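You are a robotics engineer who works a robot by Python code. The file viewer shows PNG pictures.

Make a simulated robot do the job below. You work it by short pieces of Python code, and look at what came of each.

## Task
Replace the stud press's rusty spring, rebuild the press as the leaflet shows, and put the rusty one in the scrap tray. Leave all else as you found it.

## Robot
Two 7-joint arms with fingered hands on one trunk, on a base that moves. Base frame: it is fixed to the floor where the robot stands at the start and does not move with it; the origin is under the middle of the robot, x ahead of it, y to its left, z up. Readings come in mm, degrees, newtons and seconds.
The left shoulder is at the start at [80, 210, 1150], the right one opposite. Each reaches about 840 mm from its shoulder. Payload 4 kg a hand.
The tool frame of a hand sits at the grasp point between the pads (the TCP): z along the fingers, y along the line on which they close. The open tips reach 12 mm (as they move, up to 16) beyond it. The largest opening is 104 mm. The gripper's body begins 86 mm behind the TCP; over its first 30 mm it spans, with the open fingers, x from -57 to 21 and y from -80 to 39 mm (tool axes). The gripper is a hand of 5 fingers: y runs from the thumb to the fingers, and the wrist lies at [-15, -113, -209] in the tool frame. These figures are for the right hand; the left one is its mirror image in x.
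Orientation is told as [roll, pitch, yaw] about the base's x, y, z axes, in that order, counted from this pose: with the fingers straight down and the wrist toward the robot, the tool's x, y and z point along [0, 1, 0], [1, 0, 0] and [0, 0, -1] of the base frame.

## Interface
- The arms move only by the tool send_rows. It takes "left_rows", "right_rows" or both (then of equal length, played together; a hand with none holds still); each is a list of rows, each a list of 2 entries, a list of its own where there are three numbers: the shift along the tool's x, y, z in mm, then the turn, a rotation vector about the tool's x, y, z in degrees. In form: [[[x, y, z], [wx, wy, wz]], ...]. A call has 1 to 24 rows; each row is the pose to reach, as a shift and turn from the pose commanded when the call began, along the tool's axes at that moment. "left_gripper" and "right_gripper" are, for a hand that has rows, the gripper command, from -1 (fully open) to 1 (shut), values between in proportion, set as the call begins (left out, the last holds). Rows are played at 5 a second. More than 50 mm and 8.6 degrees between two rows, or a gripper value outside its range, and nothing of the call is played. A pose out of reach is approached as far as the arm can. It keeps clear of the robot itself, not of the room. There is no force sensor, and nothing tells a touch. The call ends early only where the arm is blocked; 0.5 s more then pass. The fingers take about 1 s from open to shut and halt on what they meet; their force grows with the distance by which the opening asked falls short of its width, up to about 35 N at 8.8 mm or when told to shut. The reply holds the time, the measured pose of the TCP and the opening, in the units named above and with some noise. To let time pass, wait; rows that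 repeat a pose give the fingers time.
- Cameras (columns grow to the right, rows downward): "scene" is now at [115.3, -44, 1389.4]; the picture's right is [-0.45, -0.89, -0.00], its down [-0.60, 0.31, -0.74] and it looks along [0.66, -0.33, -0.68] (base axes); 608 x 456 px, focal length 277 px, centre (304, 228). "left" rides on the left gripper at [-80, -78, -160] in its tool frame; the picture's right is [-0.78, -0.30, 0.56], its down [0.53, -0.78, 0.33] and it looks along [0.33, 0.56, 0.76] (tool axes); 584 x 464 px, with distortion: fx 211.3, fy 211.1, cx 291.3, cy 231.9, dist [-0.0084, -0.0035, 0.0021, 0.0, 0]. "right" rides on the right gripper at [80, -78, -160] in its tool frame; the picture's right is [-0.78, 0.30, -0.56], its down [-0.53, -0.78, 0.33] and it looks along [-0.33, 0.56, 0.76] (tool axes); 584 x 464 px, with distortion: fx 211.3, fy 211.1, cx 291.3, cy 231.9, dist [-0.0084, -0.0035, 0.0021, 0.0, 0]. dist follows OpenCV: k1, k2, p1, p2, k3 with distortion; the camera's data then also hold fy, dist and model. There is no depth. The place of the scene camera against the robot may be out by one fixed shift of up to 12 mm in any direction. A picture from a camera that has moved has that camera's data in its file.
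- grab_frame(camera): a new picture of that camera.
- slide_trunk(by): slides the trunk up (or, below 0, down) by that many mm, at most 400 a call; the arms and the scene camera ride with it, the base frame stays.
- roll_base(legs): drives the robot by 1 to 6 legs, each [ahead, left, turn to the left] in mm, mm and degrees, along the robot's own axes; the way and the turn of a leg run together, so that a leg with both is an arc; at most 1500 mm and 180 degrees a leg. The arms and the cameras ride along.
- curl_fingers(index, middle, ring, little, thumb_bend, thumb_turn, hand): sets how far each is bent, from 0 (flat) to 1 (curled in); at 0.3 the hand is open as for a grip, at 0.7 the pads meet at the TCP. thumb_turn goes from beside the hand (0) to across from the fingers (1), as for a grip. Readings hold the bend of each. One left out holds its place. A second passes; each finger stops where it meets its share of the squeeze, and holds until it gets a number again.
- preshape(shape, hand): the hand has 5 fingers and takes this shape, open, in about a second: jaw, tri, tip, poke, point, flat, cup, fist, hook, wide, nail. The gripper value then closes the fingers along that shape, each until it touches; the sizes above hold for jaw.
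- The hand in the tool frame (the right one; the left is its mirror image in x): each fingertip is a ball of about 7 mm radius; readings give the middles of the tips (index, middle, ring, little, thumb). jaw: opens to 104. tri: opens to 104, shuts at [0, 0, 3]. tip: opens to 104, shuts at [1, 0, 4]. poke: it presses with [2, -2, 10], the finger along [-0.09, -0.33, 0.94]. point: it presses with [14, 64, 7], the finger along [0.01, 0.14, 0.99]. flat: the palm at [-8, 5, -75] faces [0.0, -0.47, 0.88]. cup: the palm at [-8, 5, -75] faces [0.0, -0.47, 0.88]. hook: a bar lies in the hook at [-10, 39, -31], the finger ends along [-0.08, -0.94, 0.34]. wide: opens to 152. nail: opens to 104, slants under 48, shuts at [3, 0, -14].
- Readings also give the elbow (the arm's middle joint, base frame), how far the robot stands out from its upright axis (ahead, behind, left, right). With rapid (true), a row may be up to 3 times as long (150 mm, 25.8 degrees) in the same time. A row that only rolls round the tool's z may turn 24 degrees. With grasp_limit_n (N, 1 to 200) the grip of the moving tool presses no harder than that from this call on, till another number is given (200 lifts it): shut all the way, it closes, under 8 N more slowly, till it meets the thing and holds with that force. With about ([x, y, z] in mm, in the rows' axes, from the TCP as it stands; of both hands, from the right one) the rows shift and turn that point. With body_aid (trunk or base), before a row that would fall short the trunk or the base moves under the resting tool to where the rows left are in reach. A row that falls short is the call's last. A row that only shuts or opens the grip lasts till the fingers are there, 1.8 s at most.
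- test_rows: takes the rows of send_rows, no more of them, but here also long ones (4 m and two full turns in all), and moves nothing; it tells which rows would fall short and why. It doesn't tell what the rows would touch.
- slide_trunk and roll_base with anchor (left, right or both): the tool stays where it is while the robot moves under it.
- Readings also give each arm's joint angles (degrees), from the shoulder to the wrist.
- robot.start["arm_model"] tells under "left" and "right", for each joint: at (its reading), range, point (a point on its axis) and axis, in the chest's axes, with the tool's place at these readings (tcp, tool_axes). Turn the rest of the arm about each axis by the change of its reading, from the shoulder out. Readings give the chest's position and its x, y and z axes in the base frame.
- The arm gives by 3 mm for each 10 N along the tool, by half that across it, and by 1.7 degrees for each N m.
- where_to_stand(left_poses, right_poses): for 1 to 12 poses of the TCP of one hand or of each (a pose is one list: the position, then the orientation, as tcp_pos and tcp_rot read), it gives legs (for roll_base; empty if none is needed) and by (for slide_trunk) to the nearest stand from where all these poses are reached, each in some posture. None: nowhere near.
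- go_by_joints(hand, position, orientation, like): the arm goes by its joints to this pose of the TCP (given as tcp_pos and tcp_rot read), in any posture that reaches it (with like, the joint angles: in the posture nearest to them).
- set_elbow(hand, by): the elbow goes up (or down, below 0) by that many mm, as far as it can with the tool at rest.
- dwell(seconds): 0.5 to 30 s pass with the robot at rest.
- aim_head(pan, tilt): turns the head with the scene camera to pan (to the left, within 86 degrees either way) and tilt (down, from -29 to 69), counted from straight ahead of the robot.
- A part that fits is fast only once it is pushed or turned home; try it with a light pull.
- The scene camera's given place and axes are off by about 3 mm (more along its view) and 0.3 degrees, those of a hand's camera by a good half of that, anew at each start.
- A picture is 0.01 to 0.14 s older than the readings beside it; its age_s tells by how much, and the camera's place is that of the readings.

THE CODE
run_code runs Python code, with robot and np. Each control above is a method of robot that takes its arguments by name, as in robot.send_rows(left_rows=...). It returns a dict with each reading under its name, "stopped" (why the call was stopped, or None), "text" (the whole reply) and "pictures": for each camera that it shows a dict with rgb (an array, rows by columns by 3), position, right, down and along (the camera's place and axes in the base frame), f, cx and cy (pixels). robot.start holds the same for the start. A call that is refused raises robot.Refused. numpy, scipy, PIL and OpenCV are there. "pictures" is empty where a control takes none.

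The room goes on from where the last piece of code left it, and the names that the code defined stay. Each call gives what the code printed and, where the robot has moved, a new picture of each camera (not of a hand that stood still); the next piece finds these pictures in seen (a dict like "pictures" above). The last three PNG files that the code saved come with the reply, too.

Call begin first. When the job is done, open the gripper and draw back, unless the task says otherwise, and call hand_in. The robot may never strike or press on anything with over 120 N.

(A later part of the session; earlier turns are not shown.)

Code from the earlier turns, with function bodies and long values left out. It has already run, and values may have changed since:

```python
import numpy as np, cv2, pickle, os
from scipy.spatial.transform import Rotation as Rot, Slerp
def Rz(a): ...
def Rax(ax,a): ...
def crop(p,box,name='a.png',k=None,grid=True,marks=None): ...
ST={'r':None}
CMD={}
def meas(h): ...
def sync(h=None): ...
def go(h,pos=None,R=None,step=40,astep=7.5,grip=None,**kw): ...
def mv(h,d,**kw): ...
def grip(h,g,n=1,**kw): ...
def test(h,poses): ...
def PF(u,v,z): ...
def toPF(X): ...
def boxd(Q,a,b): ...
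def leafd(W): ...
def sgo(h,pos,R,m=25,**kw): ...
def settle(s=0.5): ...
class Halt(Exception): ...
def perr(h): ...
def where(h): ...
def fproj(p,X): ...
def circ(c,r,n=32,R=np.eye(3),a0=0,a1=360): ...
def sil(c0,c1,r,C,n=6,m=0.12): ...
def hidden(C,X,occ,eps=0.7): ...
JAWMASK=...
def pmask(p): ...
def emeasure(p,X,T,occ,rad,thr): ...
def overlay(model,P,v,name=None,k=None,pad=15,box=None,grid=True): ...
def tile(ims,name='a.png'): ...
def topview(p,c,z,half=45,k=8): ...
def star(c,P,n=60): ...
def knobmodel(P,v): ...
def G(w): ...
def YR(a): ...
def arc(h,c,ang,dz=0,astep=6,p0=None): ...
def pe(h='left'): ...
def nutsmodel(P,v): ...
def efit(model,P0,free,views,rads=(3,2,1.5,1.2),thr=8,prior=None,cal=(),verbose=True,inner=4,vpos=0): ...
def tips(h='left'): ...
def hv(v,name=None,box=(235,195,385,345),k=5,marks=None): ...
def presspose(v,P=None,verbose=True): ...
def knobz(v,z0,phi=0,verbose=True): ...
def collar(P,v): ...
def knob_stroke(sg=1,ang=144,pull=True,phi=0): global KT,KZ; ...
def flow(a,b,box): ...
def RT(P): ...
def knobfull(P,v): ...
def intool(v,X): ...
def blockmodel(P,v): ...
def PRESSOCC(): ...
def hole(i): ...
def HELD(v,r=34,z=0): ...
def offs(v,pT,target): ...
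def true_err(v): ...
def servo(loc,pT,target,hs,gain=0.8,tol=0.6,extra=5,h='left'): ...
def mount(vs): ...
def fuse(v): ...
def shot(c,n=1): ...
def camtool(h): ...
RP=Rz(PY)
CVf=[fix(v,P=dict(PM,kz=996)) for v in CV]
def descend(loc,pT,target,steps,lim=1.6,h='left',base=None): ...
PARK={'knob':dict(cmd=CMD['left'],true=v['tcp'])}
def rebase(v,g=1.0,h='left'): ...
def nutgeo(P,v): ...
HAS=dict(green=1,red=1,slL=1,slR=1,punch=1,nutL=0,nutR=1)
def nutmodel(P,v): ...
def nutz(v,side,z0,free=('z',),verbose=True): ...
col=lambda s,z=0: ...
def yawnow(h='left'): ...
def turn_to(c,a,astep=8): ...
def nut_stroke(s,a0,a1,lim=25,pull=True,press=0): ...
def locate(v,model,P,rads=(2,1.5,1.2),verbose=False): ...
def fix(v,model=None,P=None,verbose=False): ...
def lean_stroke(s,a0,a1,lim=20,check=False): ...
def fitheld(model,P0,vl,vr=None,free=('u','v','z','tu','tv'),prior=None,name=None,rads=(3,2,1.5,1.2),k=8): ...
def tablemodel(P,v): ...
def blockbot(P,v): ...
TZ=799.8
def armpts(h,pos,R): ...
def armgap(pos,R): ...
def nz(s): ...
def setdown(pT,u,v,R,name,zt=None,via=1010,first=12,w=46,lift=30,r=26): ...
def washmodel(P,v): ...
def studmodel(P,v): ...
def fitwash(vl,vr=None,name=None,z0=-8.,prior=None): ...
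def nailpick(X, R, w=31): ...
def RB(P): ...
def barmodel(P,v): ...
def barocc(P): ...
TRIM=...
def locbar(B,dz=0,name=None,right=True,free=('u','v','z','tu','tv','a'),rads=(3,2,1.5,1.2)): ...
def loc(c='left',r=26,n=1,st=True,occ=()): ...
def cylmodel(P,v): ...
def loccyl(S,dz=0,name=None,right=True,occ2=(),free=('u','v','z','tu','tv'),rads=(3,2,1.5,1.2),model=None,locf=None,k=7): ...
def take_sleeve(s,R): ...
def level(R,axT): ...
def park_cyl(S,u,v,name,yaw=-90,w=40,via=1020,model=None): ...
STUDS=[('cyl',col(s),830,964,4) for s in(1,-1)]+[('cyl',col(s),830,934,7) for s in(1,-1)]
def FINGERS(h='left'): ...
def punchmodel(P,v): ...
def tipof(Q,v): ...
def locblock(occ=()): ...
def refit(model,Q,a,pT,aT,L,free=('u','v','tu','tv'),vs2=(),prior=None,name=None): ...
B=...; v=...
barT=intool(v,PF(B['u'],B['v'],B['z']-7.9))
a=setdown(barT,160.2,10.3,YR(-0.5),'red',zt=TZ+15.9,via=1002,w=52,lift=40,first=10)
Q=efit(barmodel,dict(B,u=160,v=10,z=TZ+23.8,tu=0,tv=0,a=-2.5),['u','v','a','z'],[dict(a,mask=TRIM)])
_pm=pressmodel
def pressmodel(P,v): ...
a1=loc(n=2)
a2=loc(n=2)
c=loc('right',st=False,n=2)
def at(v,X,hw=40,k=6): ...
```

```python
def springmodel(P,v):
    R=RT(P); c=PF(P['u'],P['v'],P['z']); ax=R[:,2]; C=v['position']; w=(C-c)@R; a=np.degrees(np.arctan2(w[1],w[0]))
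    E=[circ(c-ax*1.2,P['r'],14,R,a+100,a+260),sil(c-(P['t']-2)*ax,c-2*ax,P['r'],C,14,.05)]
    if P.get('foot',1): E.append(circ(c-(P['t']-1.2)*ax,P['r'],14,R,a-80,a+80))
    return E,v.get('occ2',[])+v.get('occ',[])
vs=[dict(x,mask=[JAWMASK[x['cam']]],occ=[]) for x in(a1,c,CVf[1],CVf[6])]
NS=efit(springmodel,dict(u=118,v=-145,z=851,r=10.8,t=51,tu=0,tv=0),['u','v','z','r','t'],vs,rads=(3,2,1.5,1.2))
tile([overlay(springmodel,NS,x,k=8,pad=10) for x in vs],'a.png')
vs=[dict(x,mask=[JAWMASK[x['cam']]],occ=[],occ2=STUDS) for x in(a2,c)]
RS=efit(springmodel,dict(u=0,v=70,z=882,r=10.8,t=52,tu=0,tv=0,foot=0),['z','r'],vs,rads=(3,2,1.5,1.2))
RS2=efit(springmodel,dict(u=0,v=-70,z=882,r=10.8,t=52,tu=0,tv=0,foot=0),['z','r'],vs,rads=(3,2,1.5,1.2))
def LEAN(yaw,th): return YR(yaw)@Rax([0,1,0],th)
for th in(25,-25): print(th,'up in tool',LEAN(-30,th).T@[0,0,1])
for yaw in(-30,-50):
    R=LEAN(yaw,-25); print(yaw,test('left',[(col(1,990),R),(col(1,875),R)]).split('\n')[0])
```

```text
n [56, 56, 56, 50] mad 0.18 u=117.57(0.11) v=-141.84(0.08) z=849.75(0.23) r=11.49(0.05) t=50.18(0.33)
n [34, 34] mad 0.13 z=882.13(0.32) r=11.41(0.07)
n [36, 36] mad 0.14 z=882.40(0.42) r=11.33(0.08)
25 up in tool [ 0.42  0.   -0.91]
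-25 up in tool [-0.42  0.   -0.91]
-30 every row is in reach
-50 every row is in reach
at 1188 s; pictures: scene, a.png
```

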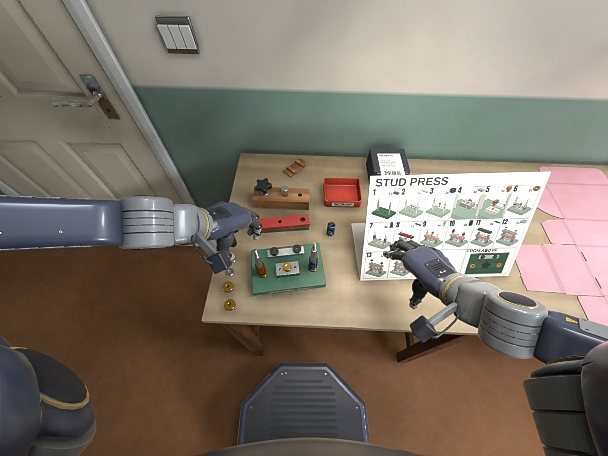

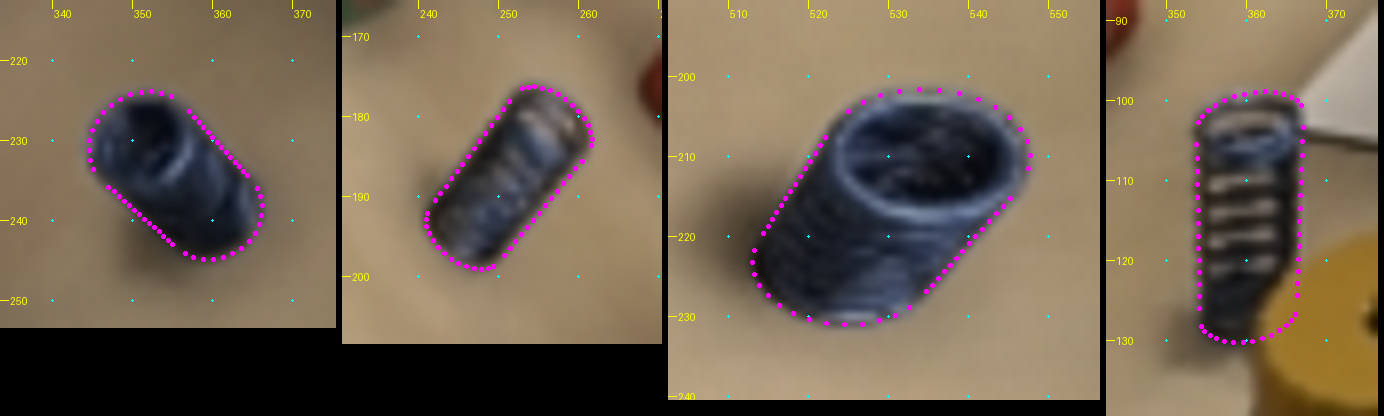

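```python
R=LEAN(-35,-28); gT=np.array([0,-0.8,3.5])
go('left',col(1,1000)-R@gT,R,grip=G(44)); v=loc(); rebase(v,.8); where('left')
go('left',col(1,930)-R@gT,step=15); v=loc(); rebase(v,.7); c0=loc('right',st=False); 
go('left',col(1,895)-R@gT,step=8); v=loc(); print(true_err(v)); c=loc('right',st=False)
tile([crop(x,(40,0,190,150),None,k=4) for x in(c0,c)]+[hv(v,k=4)])
```

```text
left PF [   3.64   70.38 1004.2 ] rpy [-28.1  -0.2 -48.5] w 43.7 err [ 0.61 -0.44  0.33] [-0.2  -0.11 -0.41] J [  71.   70. -108.  108.   85.  -38.   13.] elb [-204.  469. 1223.] chz 1317.3
[0.16 0.2  1.08]
at 1194 s; pictures: scene, left, a.png
```

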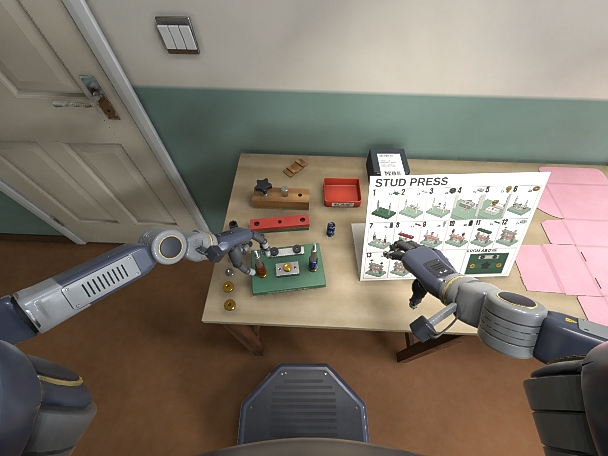

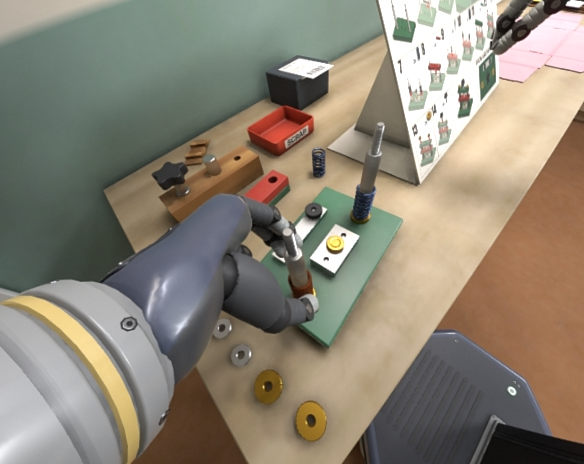

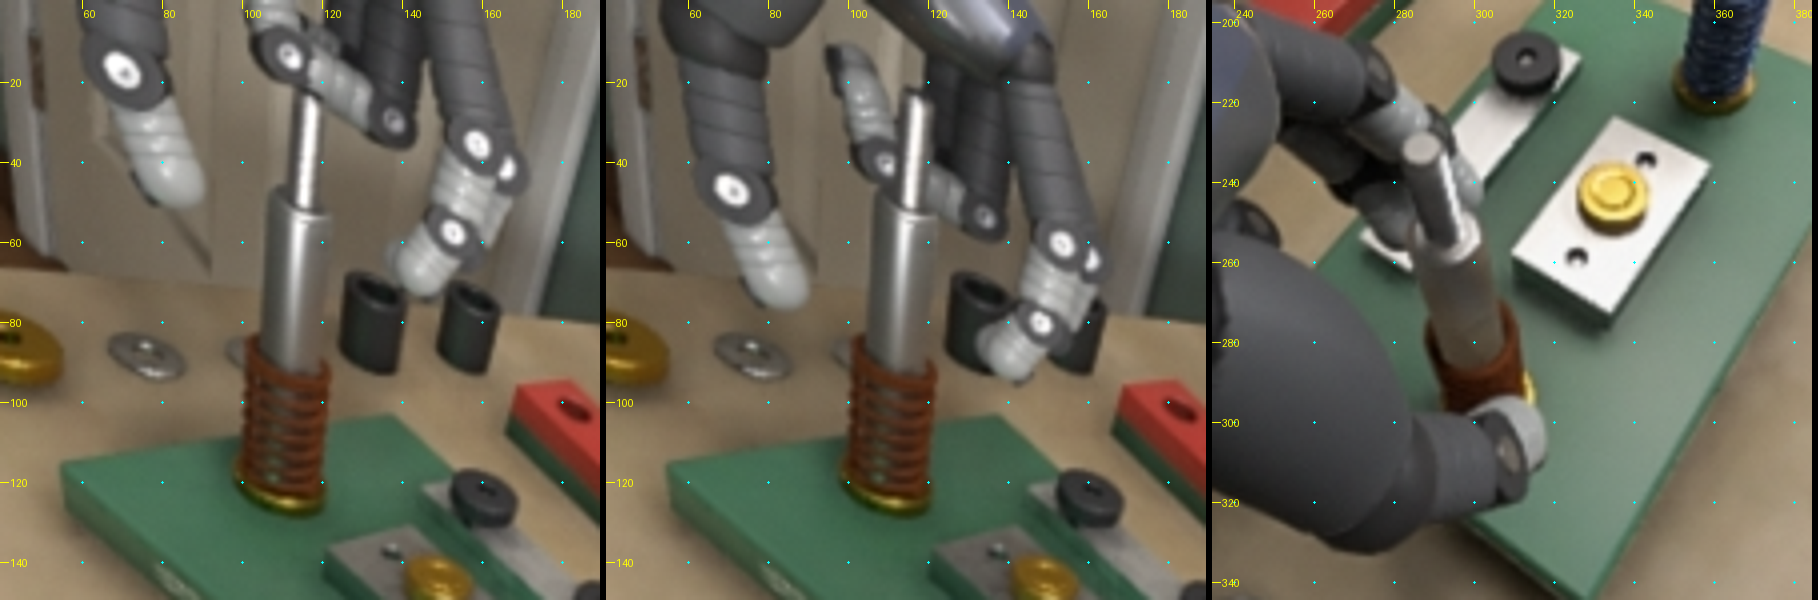

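```python
go('left',col(1,868)-R@gT,step=7); v=loc(); print(true_err(v))
grip('left',1,n=2,grasp_limit_n=8); settle(); print(ST['r']['left_grip_width'],tips()[[0,1,4]].ravel())
S=dict(u=0,v=70,z=882.2,r=11.45,t=50,tu=0,tv=0); ims=[]
for dz in(5,20,30,30,25,20,12):
    mv('left',[0,0,dz],step=3); S,v=loccyl(S,dz,occ2=STUDS,name='a.png',model=springmodel)
    if dz in(5,12) or S['z']>950 and len(ims)<2: ims.append(crop(shot('right'),(60,0,170,140),None,k=4))
    if true_err(v)[2]<-2.8: raise Halt('stuck')
tile(ims,'b.png')
```

```text
[0.09 1.01 0.49]
16.6 [ -8.6  15.    3.8   9.6  15.3   4.   -0.4 -17.1   3. ]
cyl top -0.34 69.73 886.94 tu0.49 tv-0.55 mad0.13 bottom [  0.15  70.15 836.94] botT [16.73 -0.1  35.71] te [-0.3   0.96  0.23] w 17.1
cyl top 0.55 69.62 907.56 tu0.29 tv-0.18 mad0.12 bottom [  0.7   69.88 857.56] botT [16.8  -0.13 36.28] te [0.39 0.91 1.39] w 17.1
cyl top 0.62 69.87 937.37 tu-1.16 tv1.01 mad0.28 bottom [ -0.26  68.85 887.39] botT [15.37 -0.51 36.18] te [0.42 0.6  0.46] w 16.8
cyl top -0.74 69.79 967.26 tu-1.10 tv-1.00 mad0.22 bottom [  0.13  68.83 917.27] botT [16.35 -0.25 35.98] te [ 0.08 -0.08  0.62] w 15.0
cyl top 0.18 69.47 991.63 tu-3.29 tv1.32 mad0.17 bottom [ -0.97  66.61 941.73] botT [14.23 -0.49 37.14] te [ 0.56 -0.48  0.1 ] w 16.2
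cyl top 1.28 69.81 1011.71 tu-3.17 tv2.17 mad0.14 bottom [ -0.62  67.05 961.82] botT [14.22 -0.48 37.64] te [1.   0.16 0.64] w 16.8
cyl top 1.26 70.61 1023.03 tu-3.34 tv2.53 mad0.13 bottom [ -0.94  67.7  973.16] botT [14.13 -0.51 37.35] te [ 0.67  0.77 -0.32] w 16.8
at 1214 s; pictures: scene, left, a.png, b.png
```

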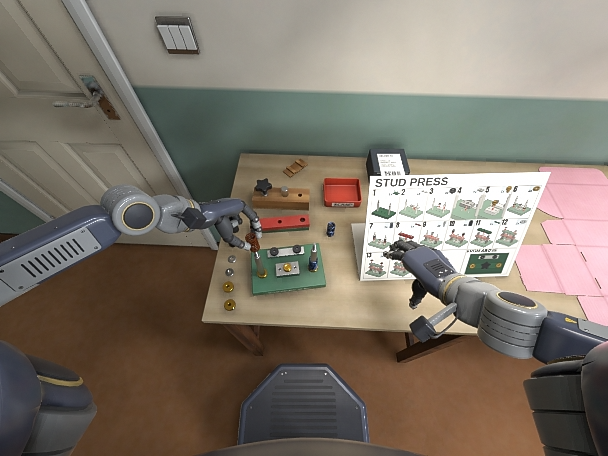

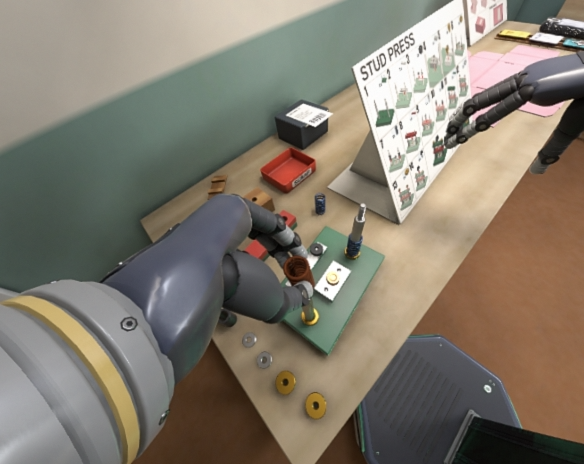

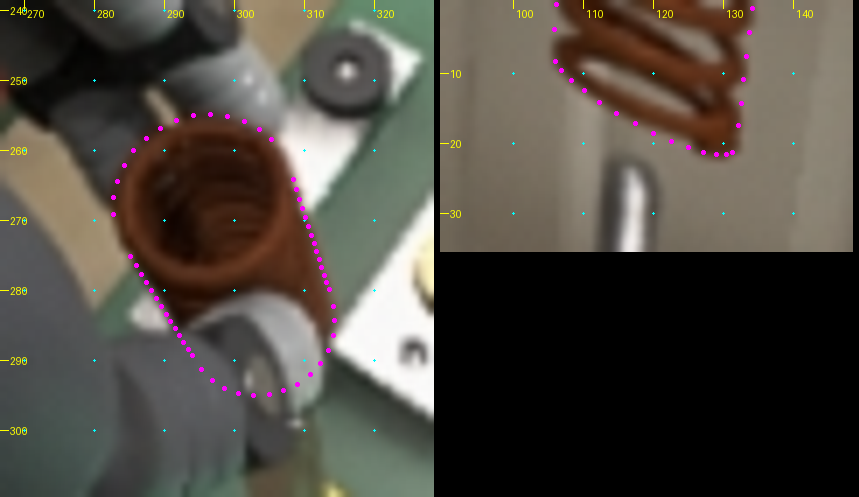

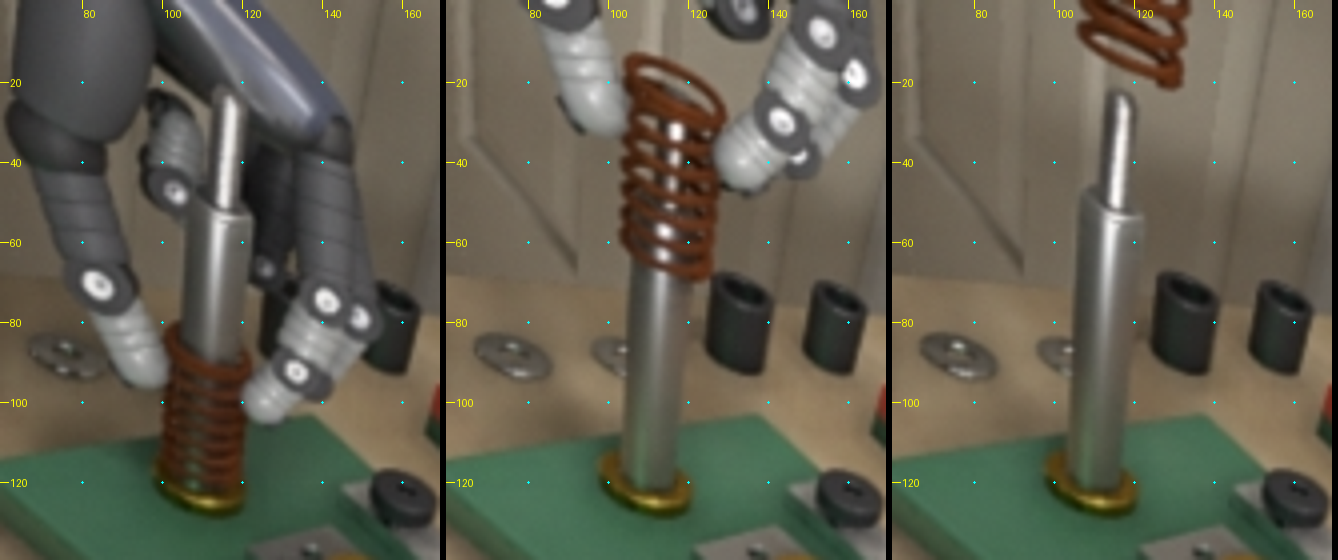

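```python
def park_lean(S,u,v,R0,name,via=1030,w=38,model=springmodel):
    mv('left',[0,0,via-CMD['left'][0][2]],step=15); R=level(R0,S['axT']); p=PF(u,v,TZ)-R@S['botT']
    go('left',[p[0],p[1],via],R,step=25,astep=5); go('left',p+[0,0,22],step=25)
    a=loc(); t=toPF(a['tcp'][0]+a['tcp'][1]@(S['botT']+S['axT']*S['t']))
    S2,a=loccyl(dict(S,u=t[0],v=t[1],z=t[2],tu=0,tv=0),model=model,name='a.png')
    R=level(R0,S2['axT'])
    a=setdown(S2['botT'],u,v,R,name,via=p[2]+22,w=w,lift=55)
    c=loc('right',st=False); vs=[dict(a,mask=TRIM),c]
    Q=efit(model,dict(S,u=u,v=v,z=TZ+S['t'],tu=0,tv=0),['u','v'],vs); PARK[name]['pos']=Q; tile([overlay(model,Q,x,k=6,pad=30) for x in vs],'b.png')
R0_=LEAN(-15,-28); print(test('left',[(PF(-88,0,1030),R0_),(PF(-88,0,836),R0_)]).split('\n')[0])
park_lean(S,-88,0,R0_,'rusty')
```

```text
every row is in reach
cyl top -90.33 2.17 873.60 tu0.65 tv-2.03 mad0.16 bottom [-88.55   2.73 823.64] botT [14.5   0.64 36.75] te [-1.99  2.41  1.43] w 17.2
  down [-0.43  0.72  4.27] te [-0.66  0.73  0.78]
fix [-0.3  -0.7  -0.17] [0.12 0.08 0.17] mad 0.37
  down [ 0.79 -0.45  1.69] te [ 0.56 -0.46 -0.31]
fix [ 0.13 -0.14  0.27] [0.12 0.08 0.17] mad 0.36
  down [ 1.32  0.29 -0.18] te [ 1.1   0.31 -0.67]
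  down [0.94 0.69 0.06] te [0.68 0.77 0.56]
  down [ 0.93  0.75 -0.17] te [0.69 0.88 1.33]
  down [ 0.25  0.43 -0.12] te [-0.05  0.57  2.37]
n [19, 56] mad 0.14 u=-87.28(0.08) v=0.79(0.09)
at 1233 s; pictures: scene, left, a.png, b.png
```

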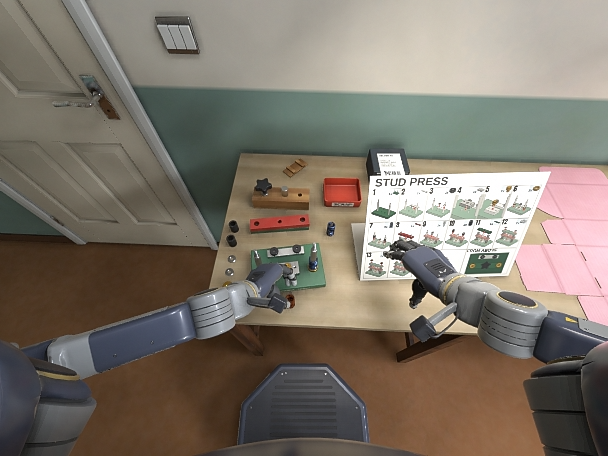

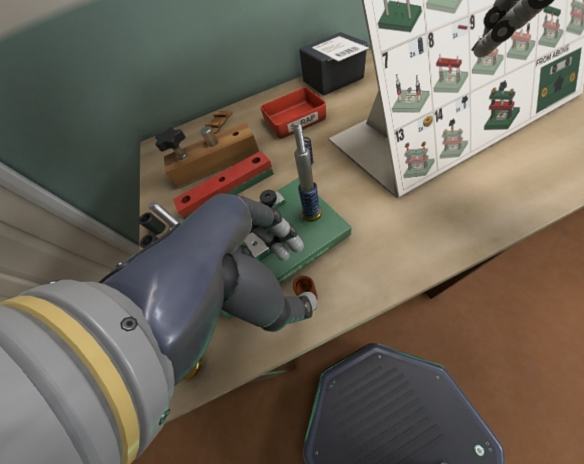

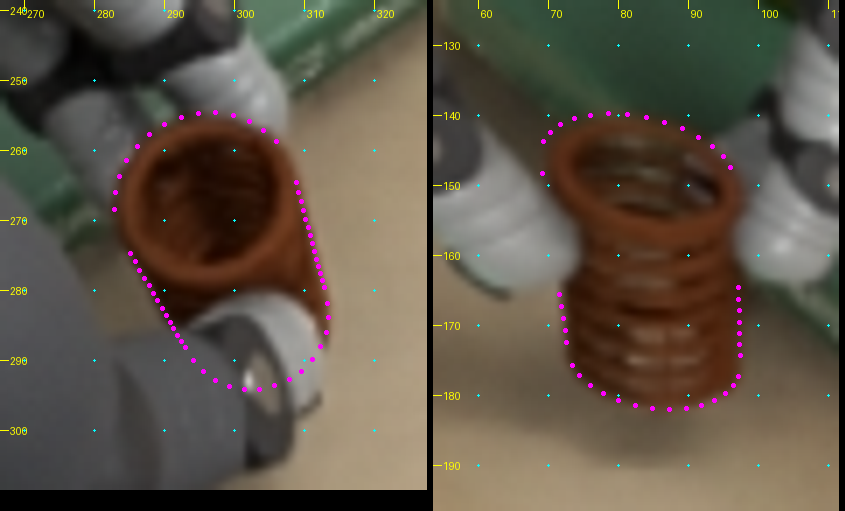

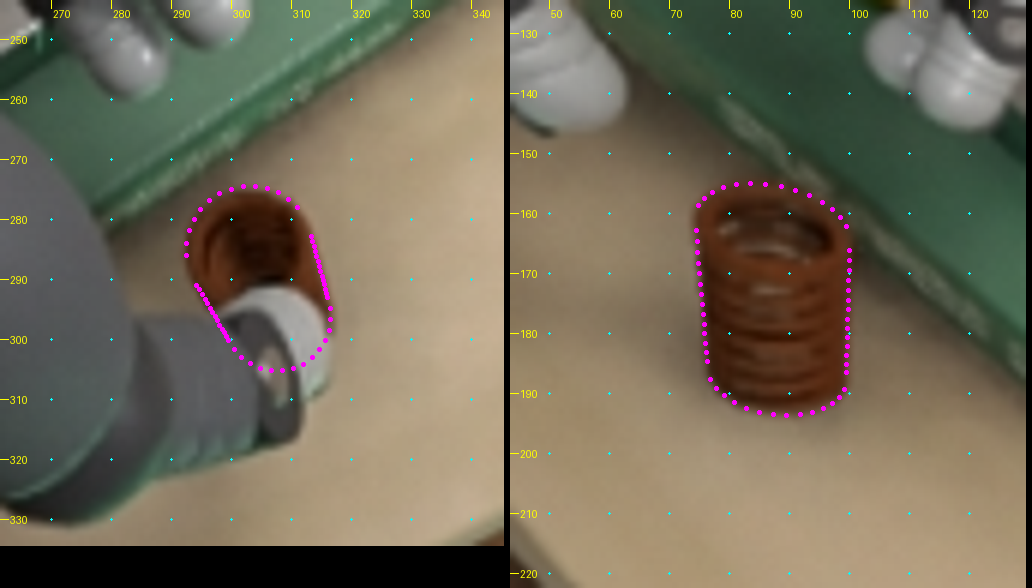

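```python
go('left',CMD['left'][0]*[1,1,0]+[0,0,1030])
def gaps(pos,R):
    W=armpts('left',pos,R); Q=toPF(W); up=Q[Q[:,2]>pos[2]+40]
    return dict(leaf=round(leafd(W)),colR=round(boxd(Q,[-7,-77,800],[7,-63,964])),colL=round(boxd(Q,[-7,63,800],[7,77,964])),bars=round(boxd(up,[142,-82,800],[178,100,832])),block=round(boxd(up,[213,-95,800],[300,85,890])),tray=round(boxd(Q,[210,-275,800],[310,-140,838])),right=round(armgap(pos,R)))
NSP=PF(NS['u'],NS['v'],835.7)
for yaw in(-25,-35,-50):
    R=LEAN(yaw,-28); p=NSP-R@gT; print(yaw,gaps(p,R),gaps(p+[0,0,90],R),gaps(p+[0,0,190],R),test('left',[(p+[0,0,190],R),(p,R)]).split('\n')[0])
```

```text
-25 {'leaf': 59, 'colR': 12, 'colL': 23, 'bars': 48, 'block': 0, 'tray': 8, 'right': 98} {'leaf': 68, 'colR': 60, 'colL': 57, 'bars': 138, 'block': 82, 'tray': 55, 'right': 113} {'leaf': 50, 'colR': 73, 'colL': 152, 'bars': 238, 'block': 181, 'tray': 154, 'right': 119} every row is in reach
-35 {'leaf': 69, 'colR': 33, 'colL': 44, 'bars': 48, 'block': 2, 'tray': 2, 'right': 116} {'leaf': 75, 'colR': 61, 'colL': 68, 'bars': 138, 'block': 85, 'tray': 54, 'right': 129} {'leaf': 48, 'colR': 80, 'colL': 154, 'bars': 238, 'block': 182, 'tray': 154, 'right': 128} every row is in reach
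-50 {'leaf': 84, 'colR': 53, 'colL': 64, 'bars': 48, 'block': 8, 'tray': 0, 'right': 137} {'leaf': 78, 'colR': 57, 'colL': 100, 'bars': 138, 'block': 87, 'tray': 54, 'right': 145} {'leaf': 42, 'colR': 86, 'colL': 163, 'bars': 238, 'block': 184, 'tray': 154, 'right': 145} every row is in reach
at 1235 s; pictures: scene, left
```

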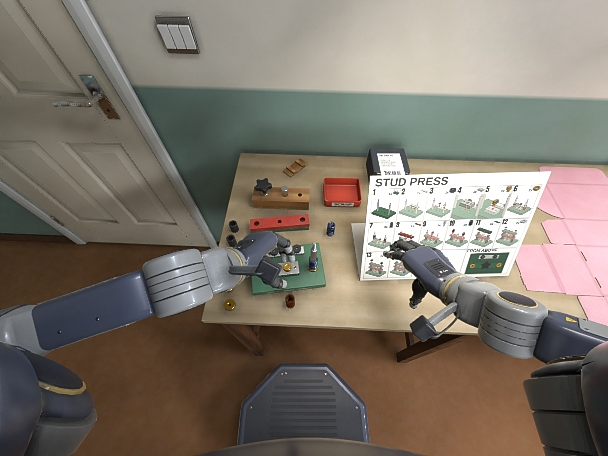

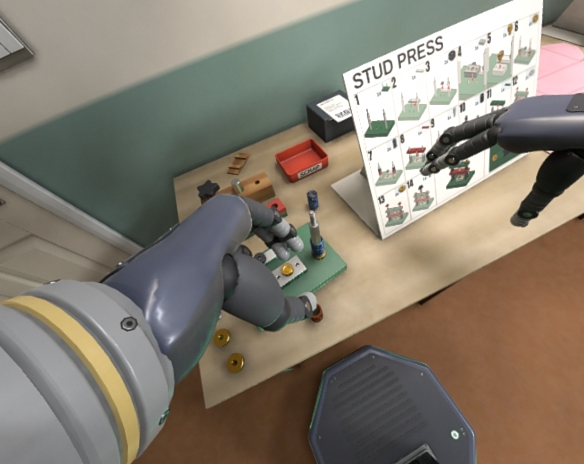

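```python
R=LEAN(-45,-28); p=NSP-R@gT
go('left',p+[0,0,190],R,step=30,grip=G(44)); go('left',p+[0,0,60],step=25); v=loc(); rebase(v,.7); c=loc('right',st=False)
NS=efit(springmodel,NS,['u','v'],[dict(v,mask=TRIM),c]); p=PF(NS['u'],NS['v'],835.7)-R@gT
go('left',p+[0,0,20],step=12); v=loc(); print(true_err(v)); rebase(v,.6); go('left',p,step=7); v=loc(); print(true_err(v)); c0=loc('right',st=False)
grip('left',1,n=2,grasp_limit_n=8); settle(); print(ST['r']['left_grip_width'],tips()[[0,1,4]].ravel())
mv('left',[0,0,10],step=3); S,v=loccyl(dict(NS,tu=0,tv=0),10,model=springmodel,name='a.png')
```

```text
n [12, 56] mad 0.21 u=116.91(0.20) v=-141.78(0.11)
[ 0.71 -2.04  1.43]
[ 1.05  0.89 -1.61]
19.3 [ -7.8  17.    4.5   8.4  16.7   3.9   0.  -15.    2.6]
cyl top 119.10 -142.46 860.67 tu-0.60 tv1.54 mad0.19 bottom [ 117.75 -142.99  810.52] botT [14.7   0.92 34.81] te [ 0.76  1.28 -0.63] w 19.3
at 1247 s; pictures: scene, left, a.png
```

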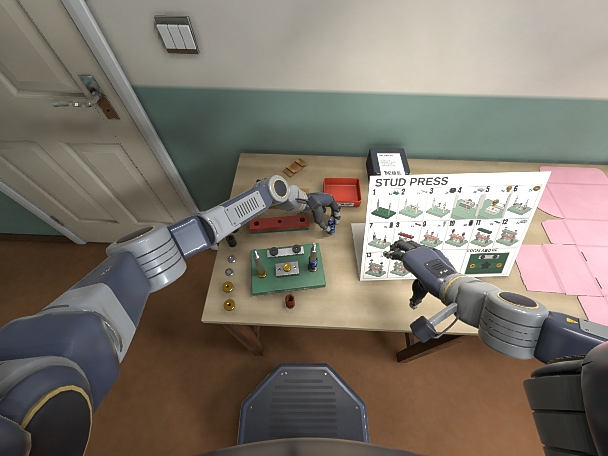

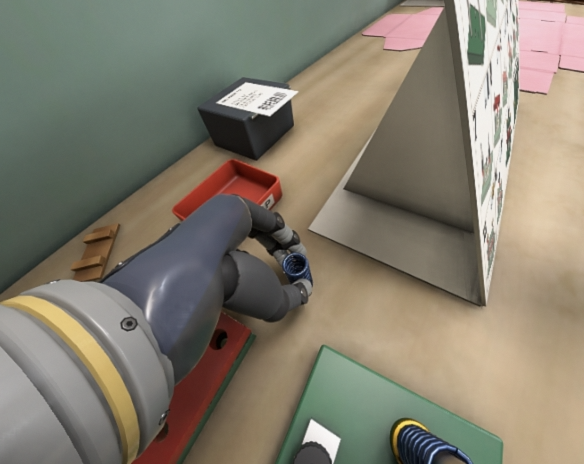

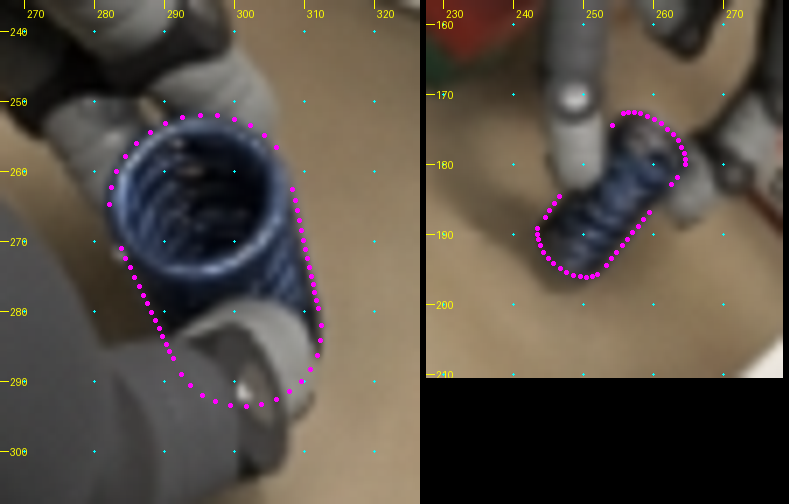

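```python
mv('left',[0,0,170],step=25)
sync('right'); 
try: sgo('right',PF(-112,-240,985),[0,-16,0],m=15); where('right')
except Halt as e: print(e)
def guess(S,a):
    t=toPF(a['tcp'][0]+a['tcp'][1]@(S['botT']+S['axT']*S['t'])); ax=(a['tcp'][1]@S['axT'])@RP
    return dict(S,u=t[0],v=t[1],z=t[2],tu=-np.degrees(ax[1]),tv=np.degrees(ax[0]))
def remeas(S,model,name='a.png',occ2=None,**kw):
    settle(); p,Q=meas('left'); return loccyl(guess(S,dict(tcp=(p,Q))),model=model,name=name,occ2=STUDS if occ2 is None else occ2,**kw)
R0_=LEAN(-35,-28); R=level(R0_,S['axT']); go('left',col(1,985)-R@S['botT'],R,step=25)
S,v=remeas(S,springmodel); rebase(v,.8)
R=level(R0_,S['axT']); go('left',col(1,970)-R@S['botT'],R,step=6); S,v=remeas(S,springmodel)
```

```text
right PF [-111.13 -239.25  985.  ] rpy [ -0.2 -16.1   0.1] w 103.7 err [0.87 0.75 0.  ] [-0.16 -0.14  0.04] J [ 101.   76. -142.  133.  -15.  -28.   71.] elb [-472. -486. 1266.] chz 1318.8
cyl top -0.14 73.76 1034.08 tu-3.13 tv-1.51 mad0.22 bottom [  1.19  71.02 983.99] botT [14.18  1.95 35.66] te [ 0.82  2.41 -0.51] w 18.7
cyl top 1.23 70.17 1020.22 tu-0.92 tv0.77 mad0.40 bottom [  0.56  69.36 970.05] botT [14.02  1.9  36.79] te [ 0.86 -0.28  1.02] w 17.9
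at 1256 s; pictures: scene, right, left, a.png
```

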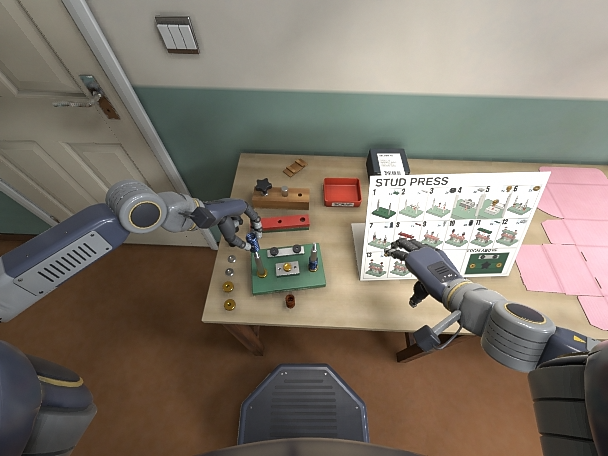

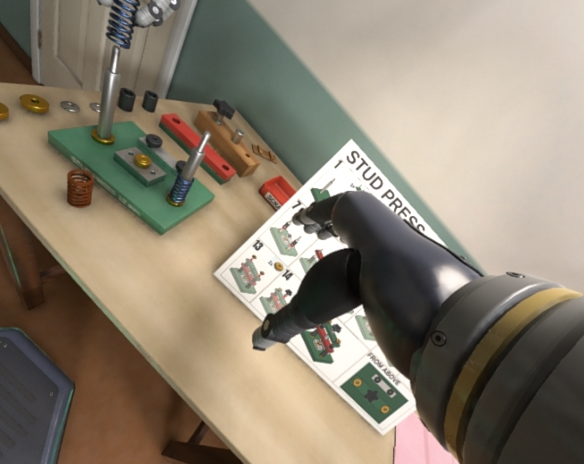

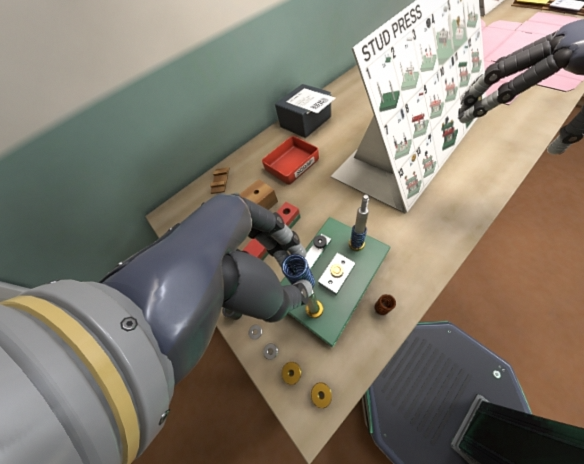

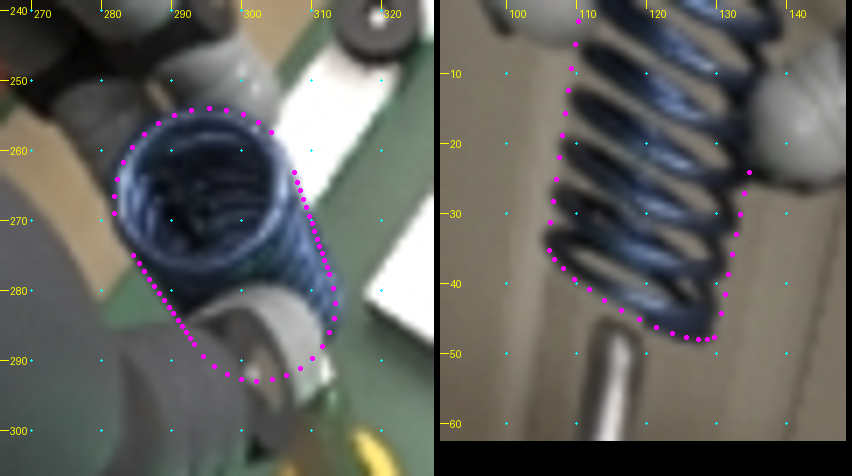

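```python
def guided(S,model,axisXY,zs,R0,correct=True,gain=0.7,step=2.5,lim=2.2,name='a.png',occ2=None,tilt=True):
    for z in zs:
        b=toPF(S['bot']); d=np.array([axisXY[0]-b[0],axisXY[1]-b[1],0])*(gain if correct else 0); d[2]=z-b[2]
        p,Q=CMD['left']; R=Q
        if correct and tilt:
            Rl=level(Q,S['axT']); R=Rot.from_rotvec(0.6*Rot.from_matrix(Rl@Q.T).as_rotvec()).as_matrix()@Q
        go('left',p+Q@S['botT']+RP@d-R@S['botT'],R,step=step); S,v=remeas(S,model,name,occ2)
        if toPF(S['bot'])[2]-z>lim: print('  STALL'); break
    return S,v
S,v=guided(S,springmodel,(0,70),[955,942,937],R0_)
S,v=guided(S,springmodel,(0,70),[931,924],R0_)
```

```text
cyl top 0.89 68.88 1003.89 tu0.61 tv0.47 mad0.29 bottom [  0.48  69.41 953.71] botT [14.56  1.45 36.09] te [ 1.15 -1.37 -0.71] w 18.3
cyl top -0.50 67.85 992.83 tu3.37 tv-0.85 mad0.26 bottom [  0.24  70.8  942.75] botT [16.1   1.1  34.99] te [ 0.44 -2.05 -0.34] w 18.2
cyl top -0.70 69.70 987.49 tu0.16 tv-0.67 mad0.25 bottom [ -0.11  69.84 937.31] botT [15.73  1.59 35.96] te [ 0.23 -1.82  0.69] w 18.8
cyl top -0.10 70.14 980.91 tu-0.65 tv0.54 mad0.30 bottom [ -0.57  69.57 930.74] botT [14.73  1.13 35.39] te [ 0.61 -1.95 -0.53] w 19.2
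cyl top 0.58 69.72 973.81 tu0.02 tv0.46 mad0.33 bottom [  0.18  69.74 923.63] botT [14.75  1.25 35.77] te [ 0.84 -1.86 -0.54] w 19.5
at 1267 s; pictures: scene, left, a.png
```

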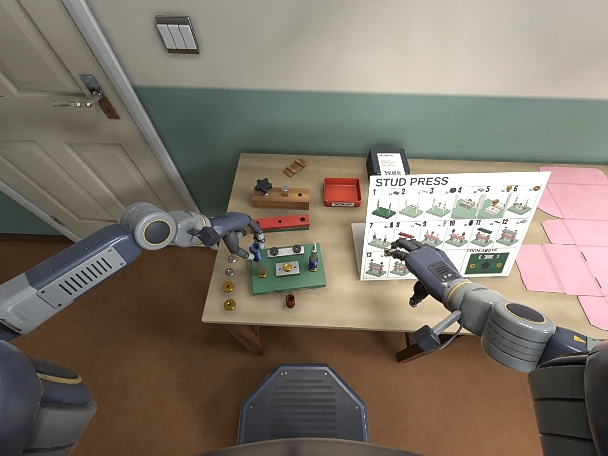

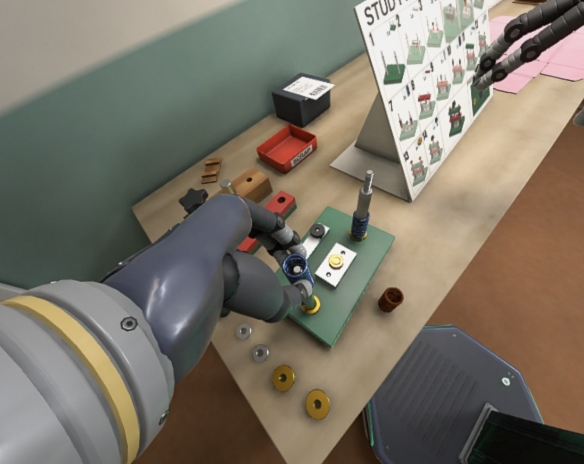

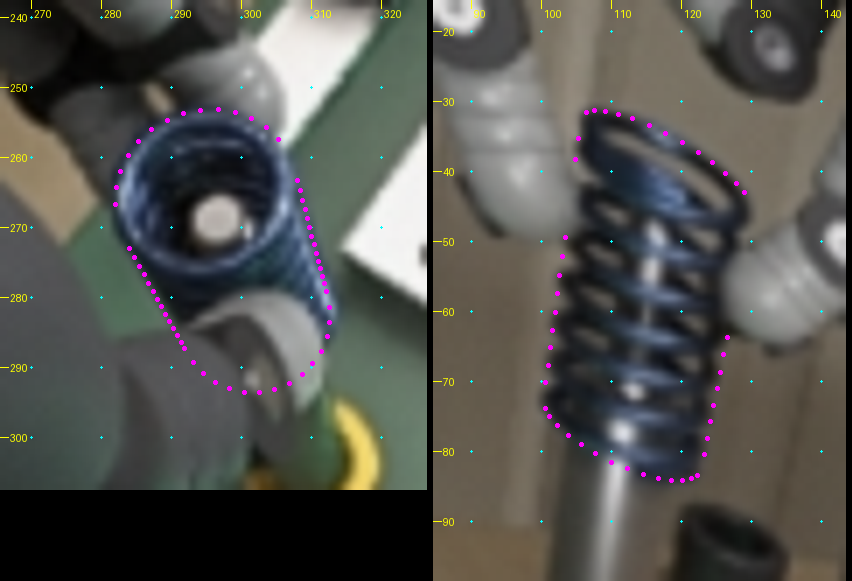

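```python
print(S['axT'])
S,v=guided(S,springmodel,(0,70),[905,880,858,842,835,832.5],R0_,correct=False,step=3)
for i in range(2):
    mv('left',[0,0,-1.2]); S,v=remeas(S,springmodel)
```

```text
[-0.43 -0.01 -0.9 ]
cyl top -0.80 70.68 955.09 tu-1.05 tv-0.80 mad0.21 bottom [ -0.1   69.76 904.93] botT [14.66  2.1  36.03] te [-0.02 -1.2  -0.41] w 19.5
cyl top 0.02 70.58 930.31 tu-0.89 tv-0.93 mad0.25 bottom [  0.83  69.8  880.14] botT [14.56  2.39 35.94] te [ 0.73 -0.94 -0.38] w 18.3
cyl top 1.07 70.05 908.30 tu-0.13 tv0.31 mad0.32 bottom [  0.8   69.93 858.12] botT [15.08  1.91 35.79] te [ 0.78 -1.53 -0.18] w 18.1
cyl top 0.29 70.49 892.87 tu0.01 tv0.49 mad0.33 bottom [ -0.14  70.49 842.7 ] botT [14.57  2.25 35.79] te [-0.2  -0.39  0.31] w 18.5
cyl top 0.53 70.17 884.25 tu-0.30 tv0.09 mad0.37 bottom [  0.46  69.91 834.08] botT [14.9   2.04 36.13] te [ 0.48 -1.22 -0.17] w 18.6
cyl top 0.45 70.44 880.11 tu-0.15 tv-0.36 mad0.20 bottom [  0.76  70.31 829.93] botT [15.68  2.51 38.56] te [ 0.66 -0.28 -0.2 ] w 18.6
cyl top 0.25 70.67 880.41 tu-0.28 tv-0.45 mad0.24 bottom [  0.65  70.43 830.23] botT [15.13  2.42 38.09] te [ 0.76 -0.01  0.64] w 19.1
cyl top -0.13 70.94 880.49 tu-1.10 tv-1.05 mad0.24 bottom [  0.79  69.97 830.33] botT [14.73  2.43 37.48] te [ 0.9  -0.26  1.21] w 18.6
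at 1286 s; pictures: scene, left, a.png
```

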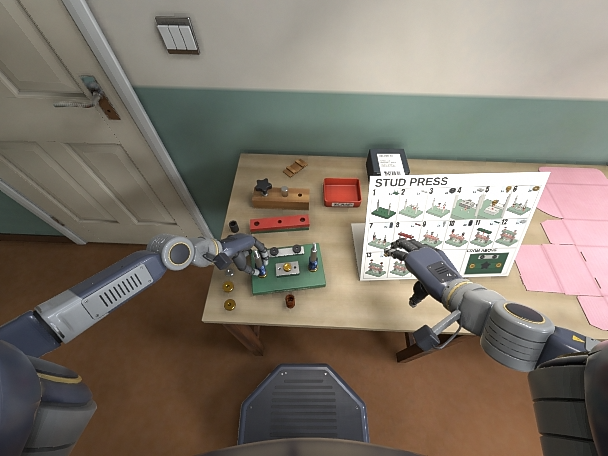

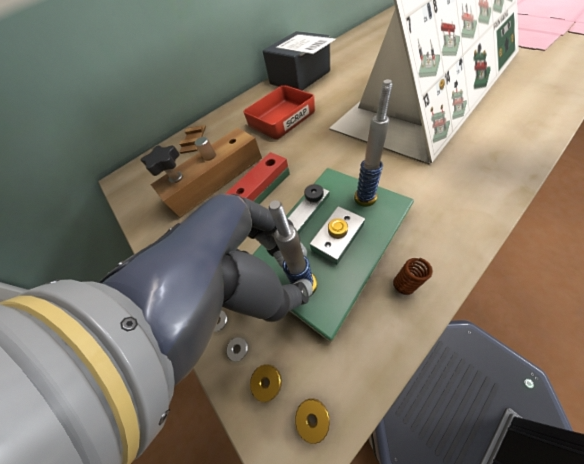

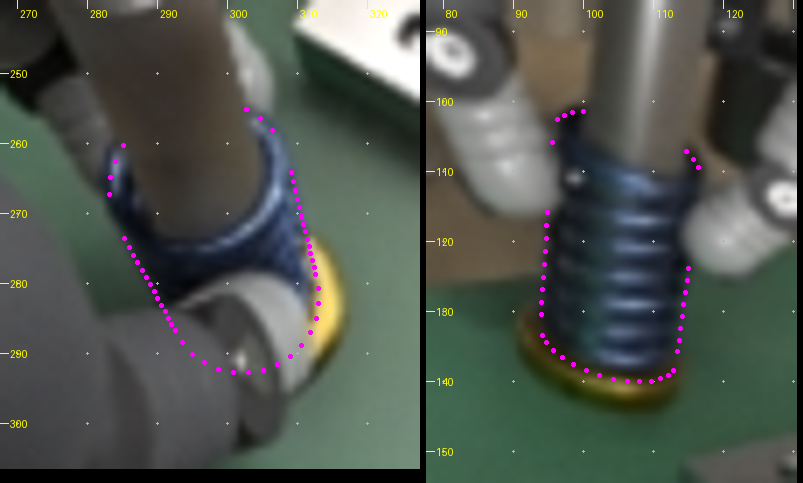

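```python
mv('left',[0,0,1]); grip('left',G(44),n=2); mv('left',[0,0,60],step=12); go('left',CMD['left'][0]*[1,1,0]+[0,0,1010],step=25)
go('left',PF(-10,90,1010),YR(-45)); a2=loc(n=2); rebase(a2); c=loc('right',st=False,n=2)
vs=[dict(x,mask=[JAWMASK[x['cam']]],occ=[],occ2=STUDS) for x in(a2,c)]
for s in(1,-1): efit(springmodel,dict(u=0,v=70*s,z=882,r=11.4,t=50,tu=0,tv=0,foot=0),['z'],vs,rads=(3,2,1.5,1.2))
crop(c,(80,40,220,220),'a.png',k=6)
```

```text
n [34, 35] mad 0.26 z=882.91(0.28)
n [36, 36] mad 0.15 z=882.80(0.38)
at 1292 s; pictures: scene, left, a.png
```

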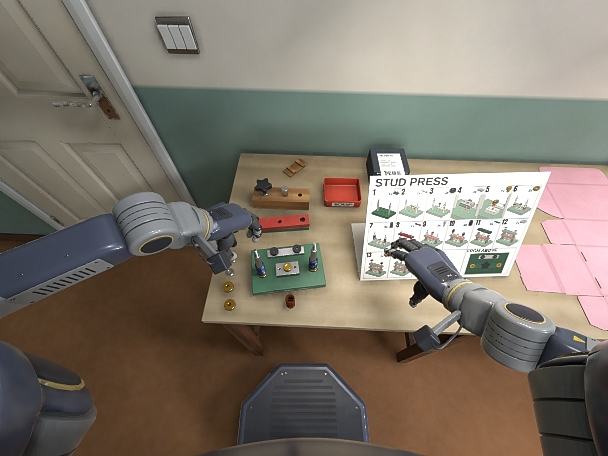

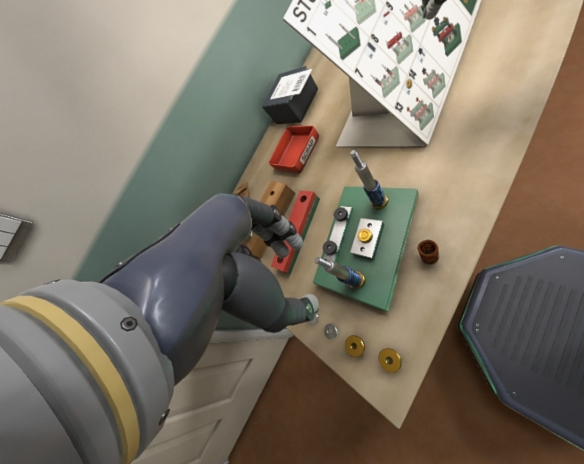

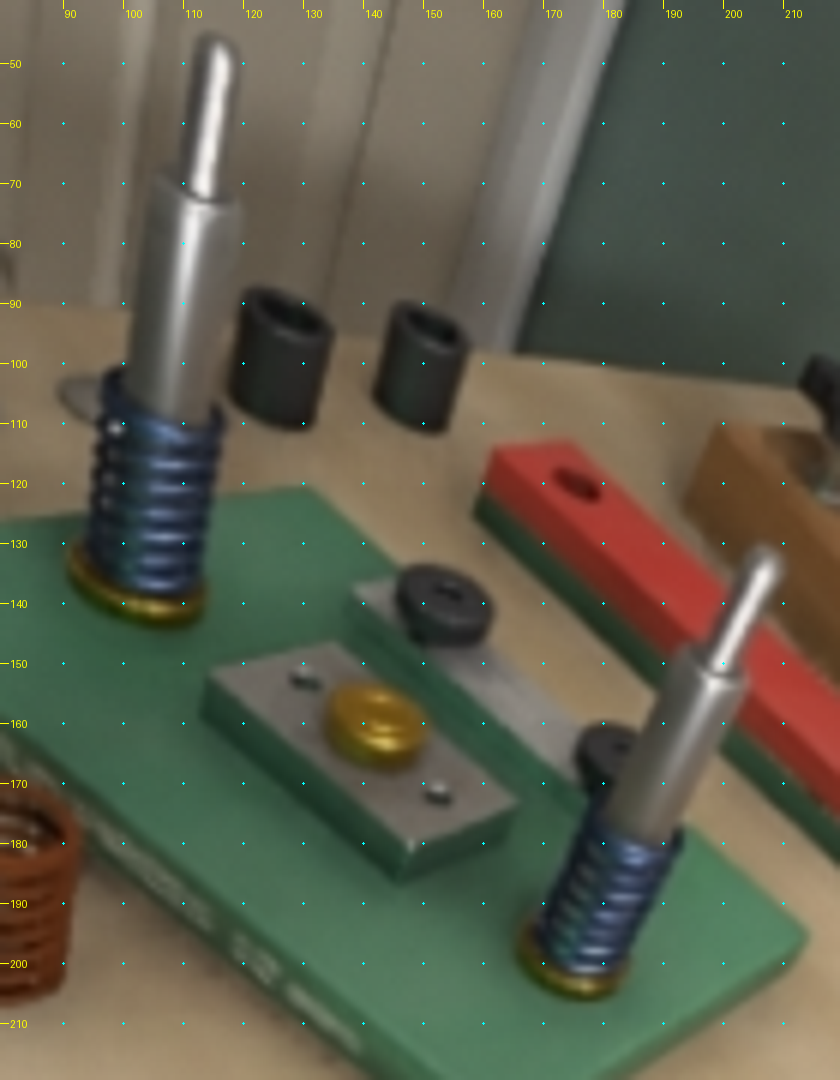

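```python
def pick_bar(B,lim):
    R=YR(B['a']); go('left',PF(B['u'],B['v'],1010),R,grip=G(54)); go('left',PF(B['u'],B['v'],B['z']+40),step=30); a=loc(); rebase(a,.8)
    B=efit(barmodel,B,['u','v','a'],[dict(a,mask=TRIM)]); R=YR(B['a'])
    go('left',PF(B['u']+0.8,B['v'],B['z']+15),R,step=12); a=loc(); rebase(a,.6); go('left',PF(B['u']+0.8,B['v'],B['z']+5.6),step=5); a=loc(); print(true_err(a))
    grip('left',1,n=2,grasp_limit_n=lim); settle(); print(ST['r']['left_grip_width'],tips()[[0,1,4]].ravel())
    mv('left',[0,0,12],step=3); return locbar(dict(B,tu=0,tv=0),11.5,name='a.png')
def bar_in_tool(B,a): return intool(a,PF(B['u'],B['v'],B['z'])), a['tcp'][1].T@RB(B)
def bar_guess(B,T,p,Q):
    c=toPF(p+Q@T[0]); e=Rot.from_matrix(RP.T@Q@T[1]).as_euler('xyz',degrees=True); return dict(B,u=c[0],v=c[1],z=c[2],tu=e[0],tv=e[1],a=e[2])
def bar_to(B,T,z,g=1.0,gr=1.0,step=2.5,name='a.png',gtv=0.5):
    # move so that the bar's middle is at (0,0,z), level and square
    p,Q=CMD['left']; rot=np.radians([-B['tu']*gr,-B['tv']*gr*gtv,-B['a']*gr]); R=RP@Rot.from_rotvec(rot).as_matrix()@RP.T@Q
    go('left',p+Q@T[0]+RP@[-g*B['u'],-g*B['v'],z-B['z']]-R@T[0],R,step=step); settle()
    B,a=locbar(bar_guess(B,T,*meas('left')),name=name); return B,a,bar_in_tool(B,a)
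B,v=pick_bar(PARK['red']['pos'],18); T=bar_in_tool(B,v)
go('left',PF(160,9,1005),step=25); go('left',PF(0,0,1000),YR(0),step=25); settle(); B,v=locbar(bar_guess(B,T,*meas('left')),name='b.png'); T=bar_in_tool(B,v); rebase(v,.8)
```

```text
n [78] mad 0.09 u=159.97(0.09) v=9.06(0.09) a=-1.10(0.11)
[-0.02 -0.83 -0.05]
29.2 [ -7.3  21.9   4.4   7.6  22.    4.6   0.9 -23.1   2.3]
bar u160.11 v9.28 z834.75 tu0.59 tv0.24 a-1.62 mad0.14 te [-0.27 -0.7  -0.25] in tool [ 0.91 -0.39  5.83] w 29.1
bar u-0.37 v0.71 z991.65 tu1.04 tv0.35 a-0.24 mad0.19 te [ 0.15  0.04 -2.88] in tool [ 0.67 -0.52  5.48] w 29.1
at 1307 s; pictures: scene, left, a.png, b.png
```

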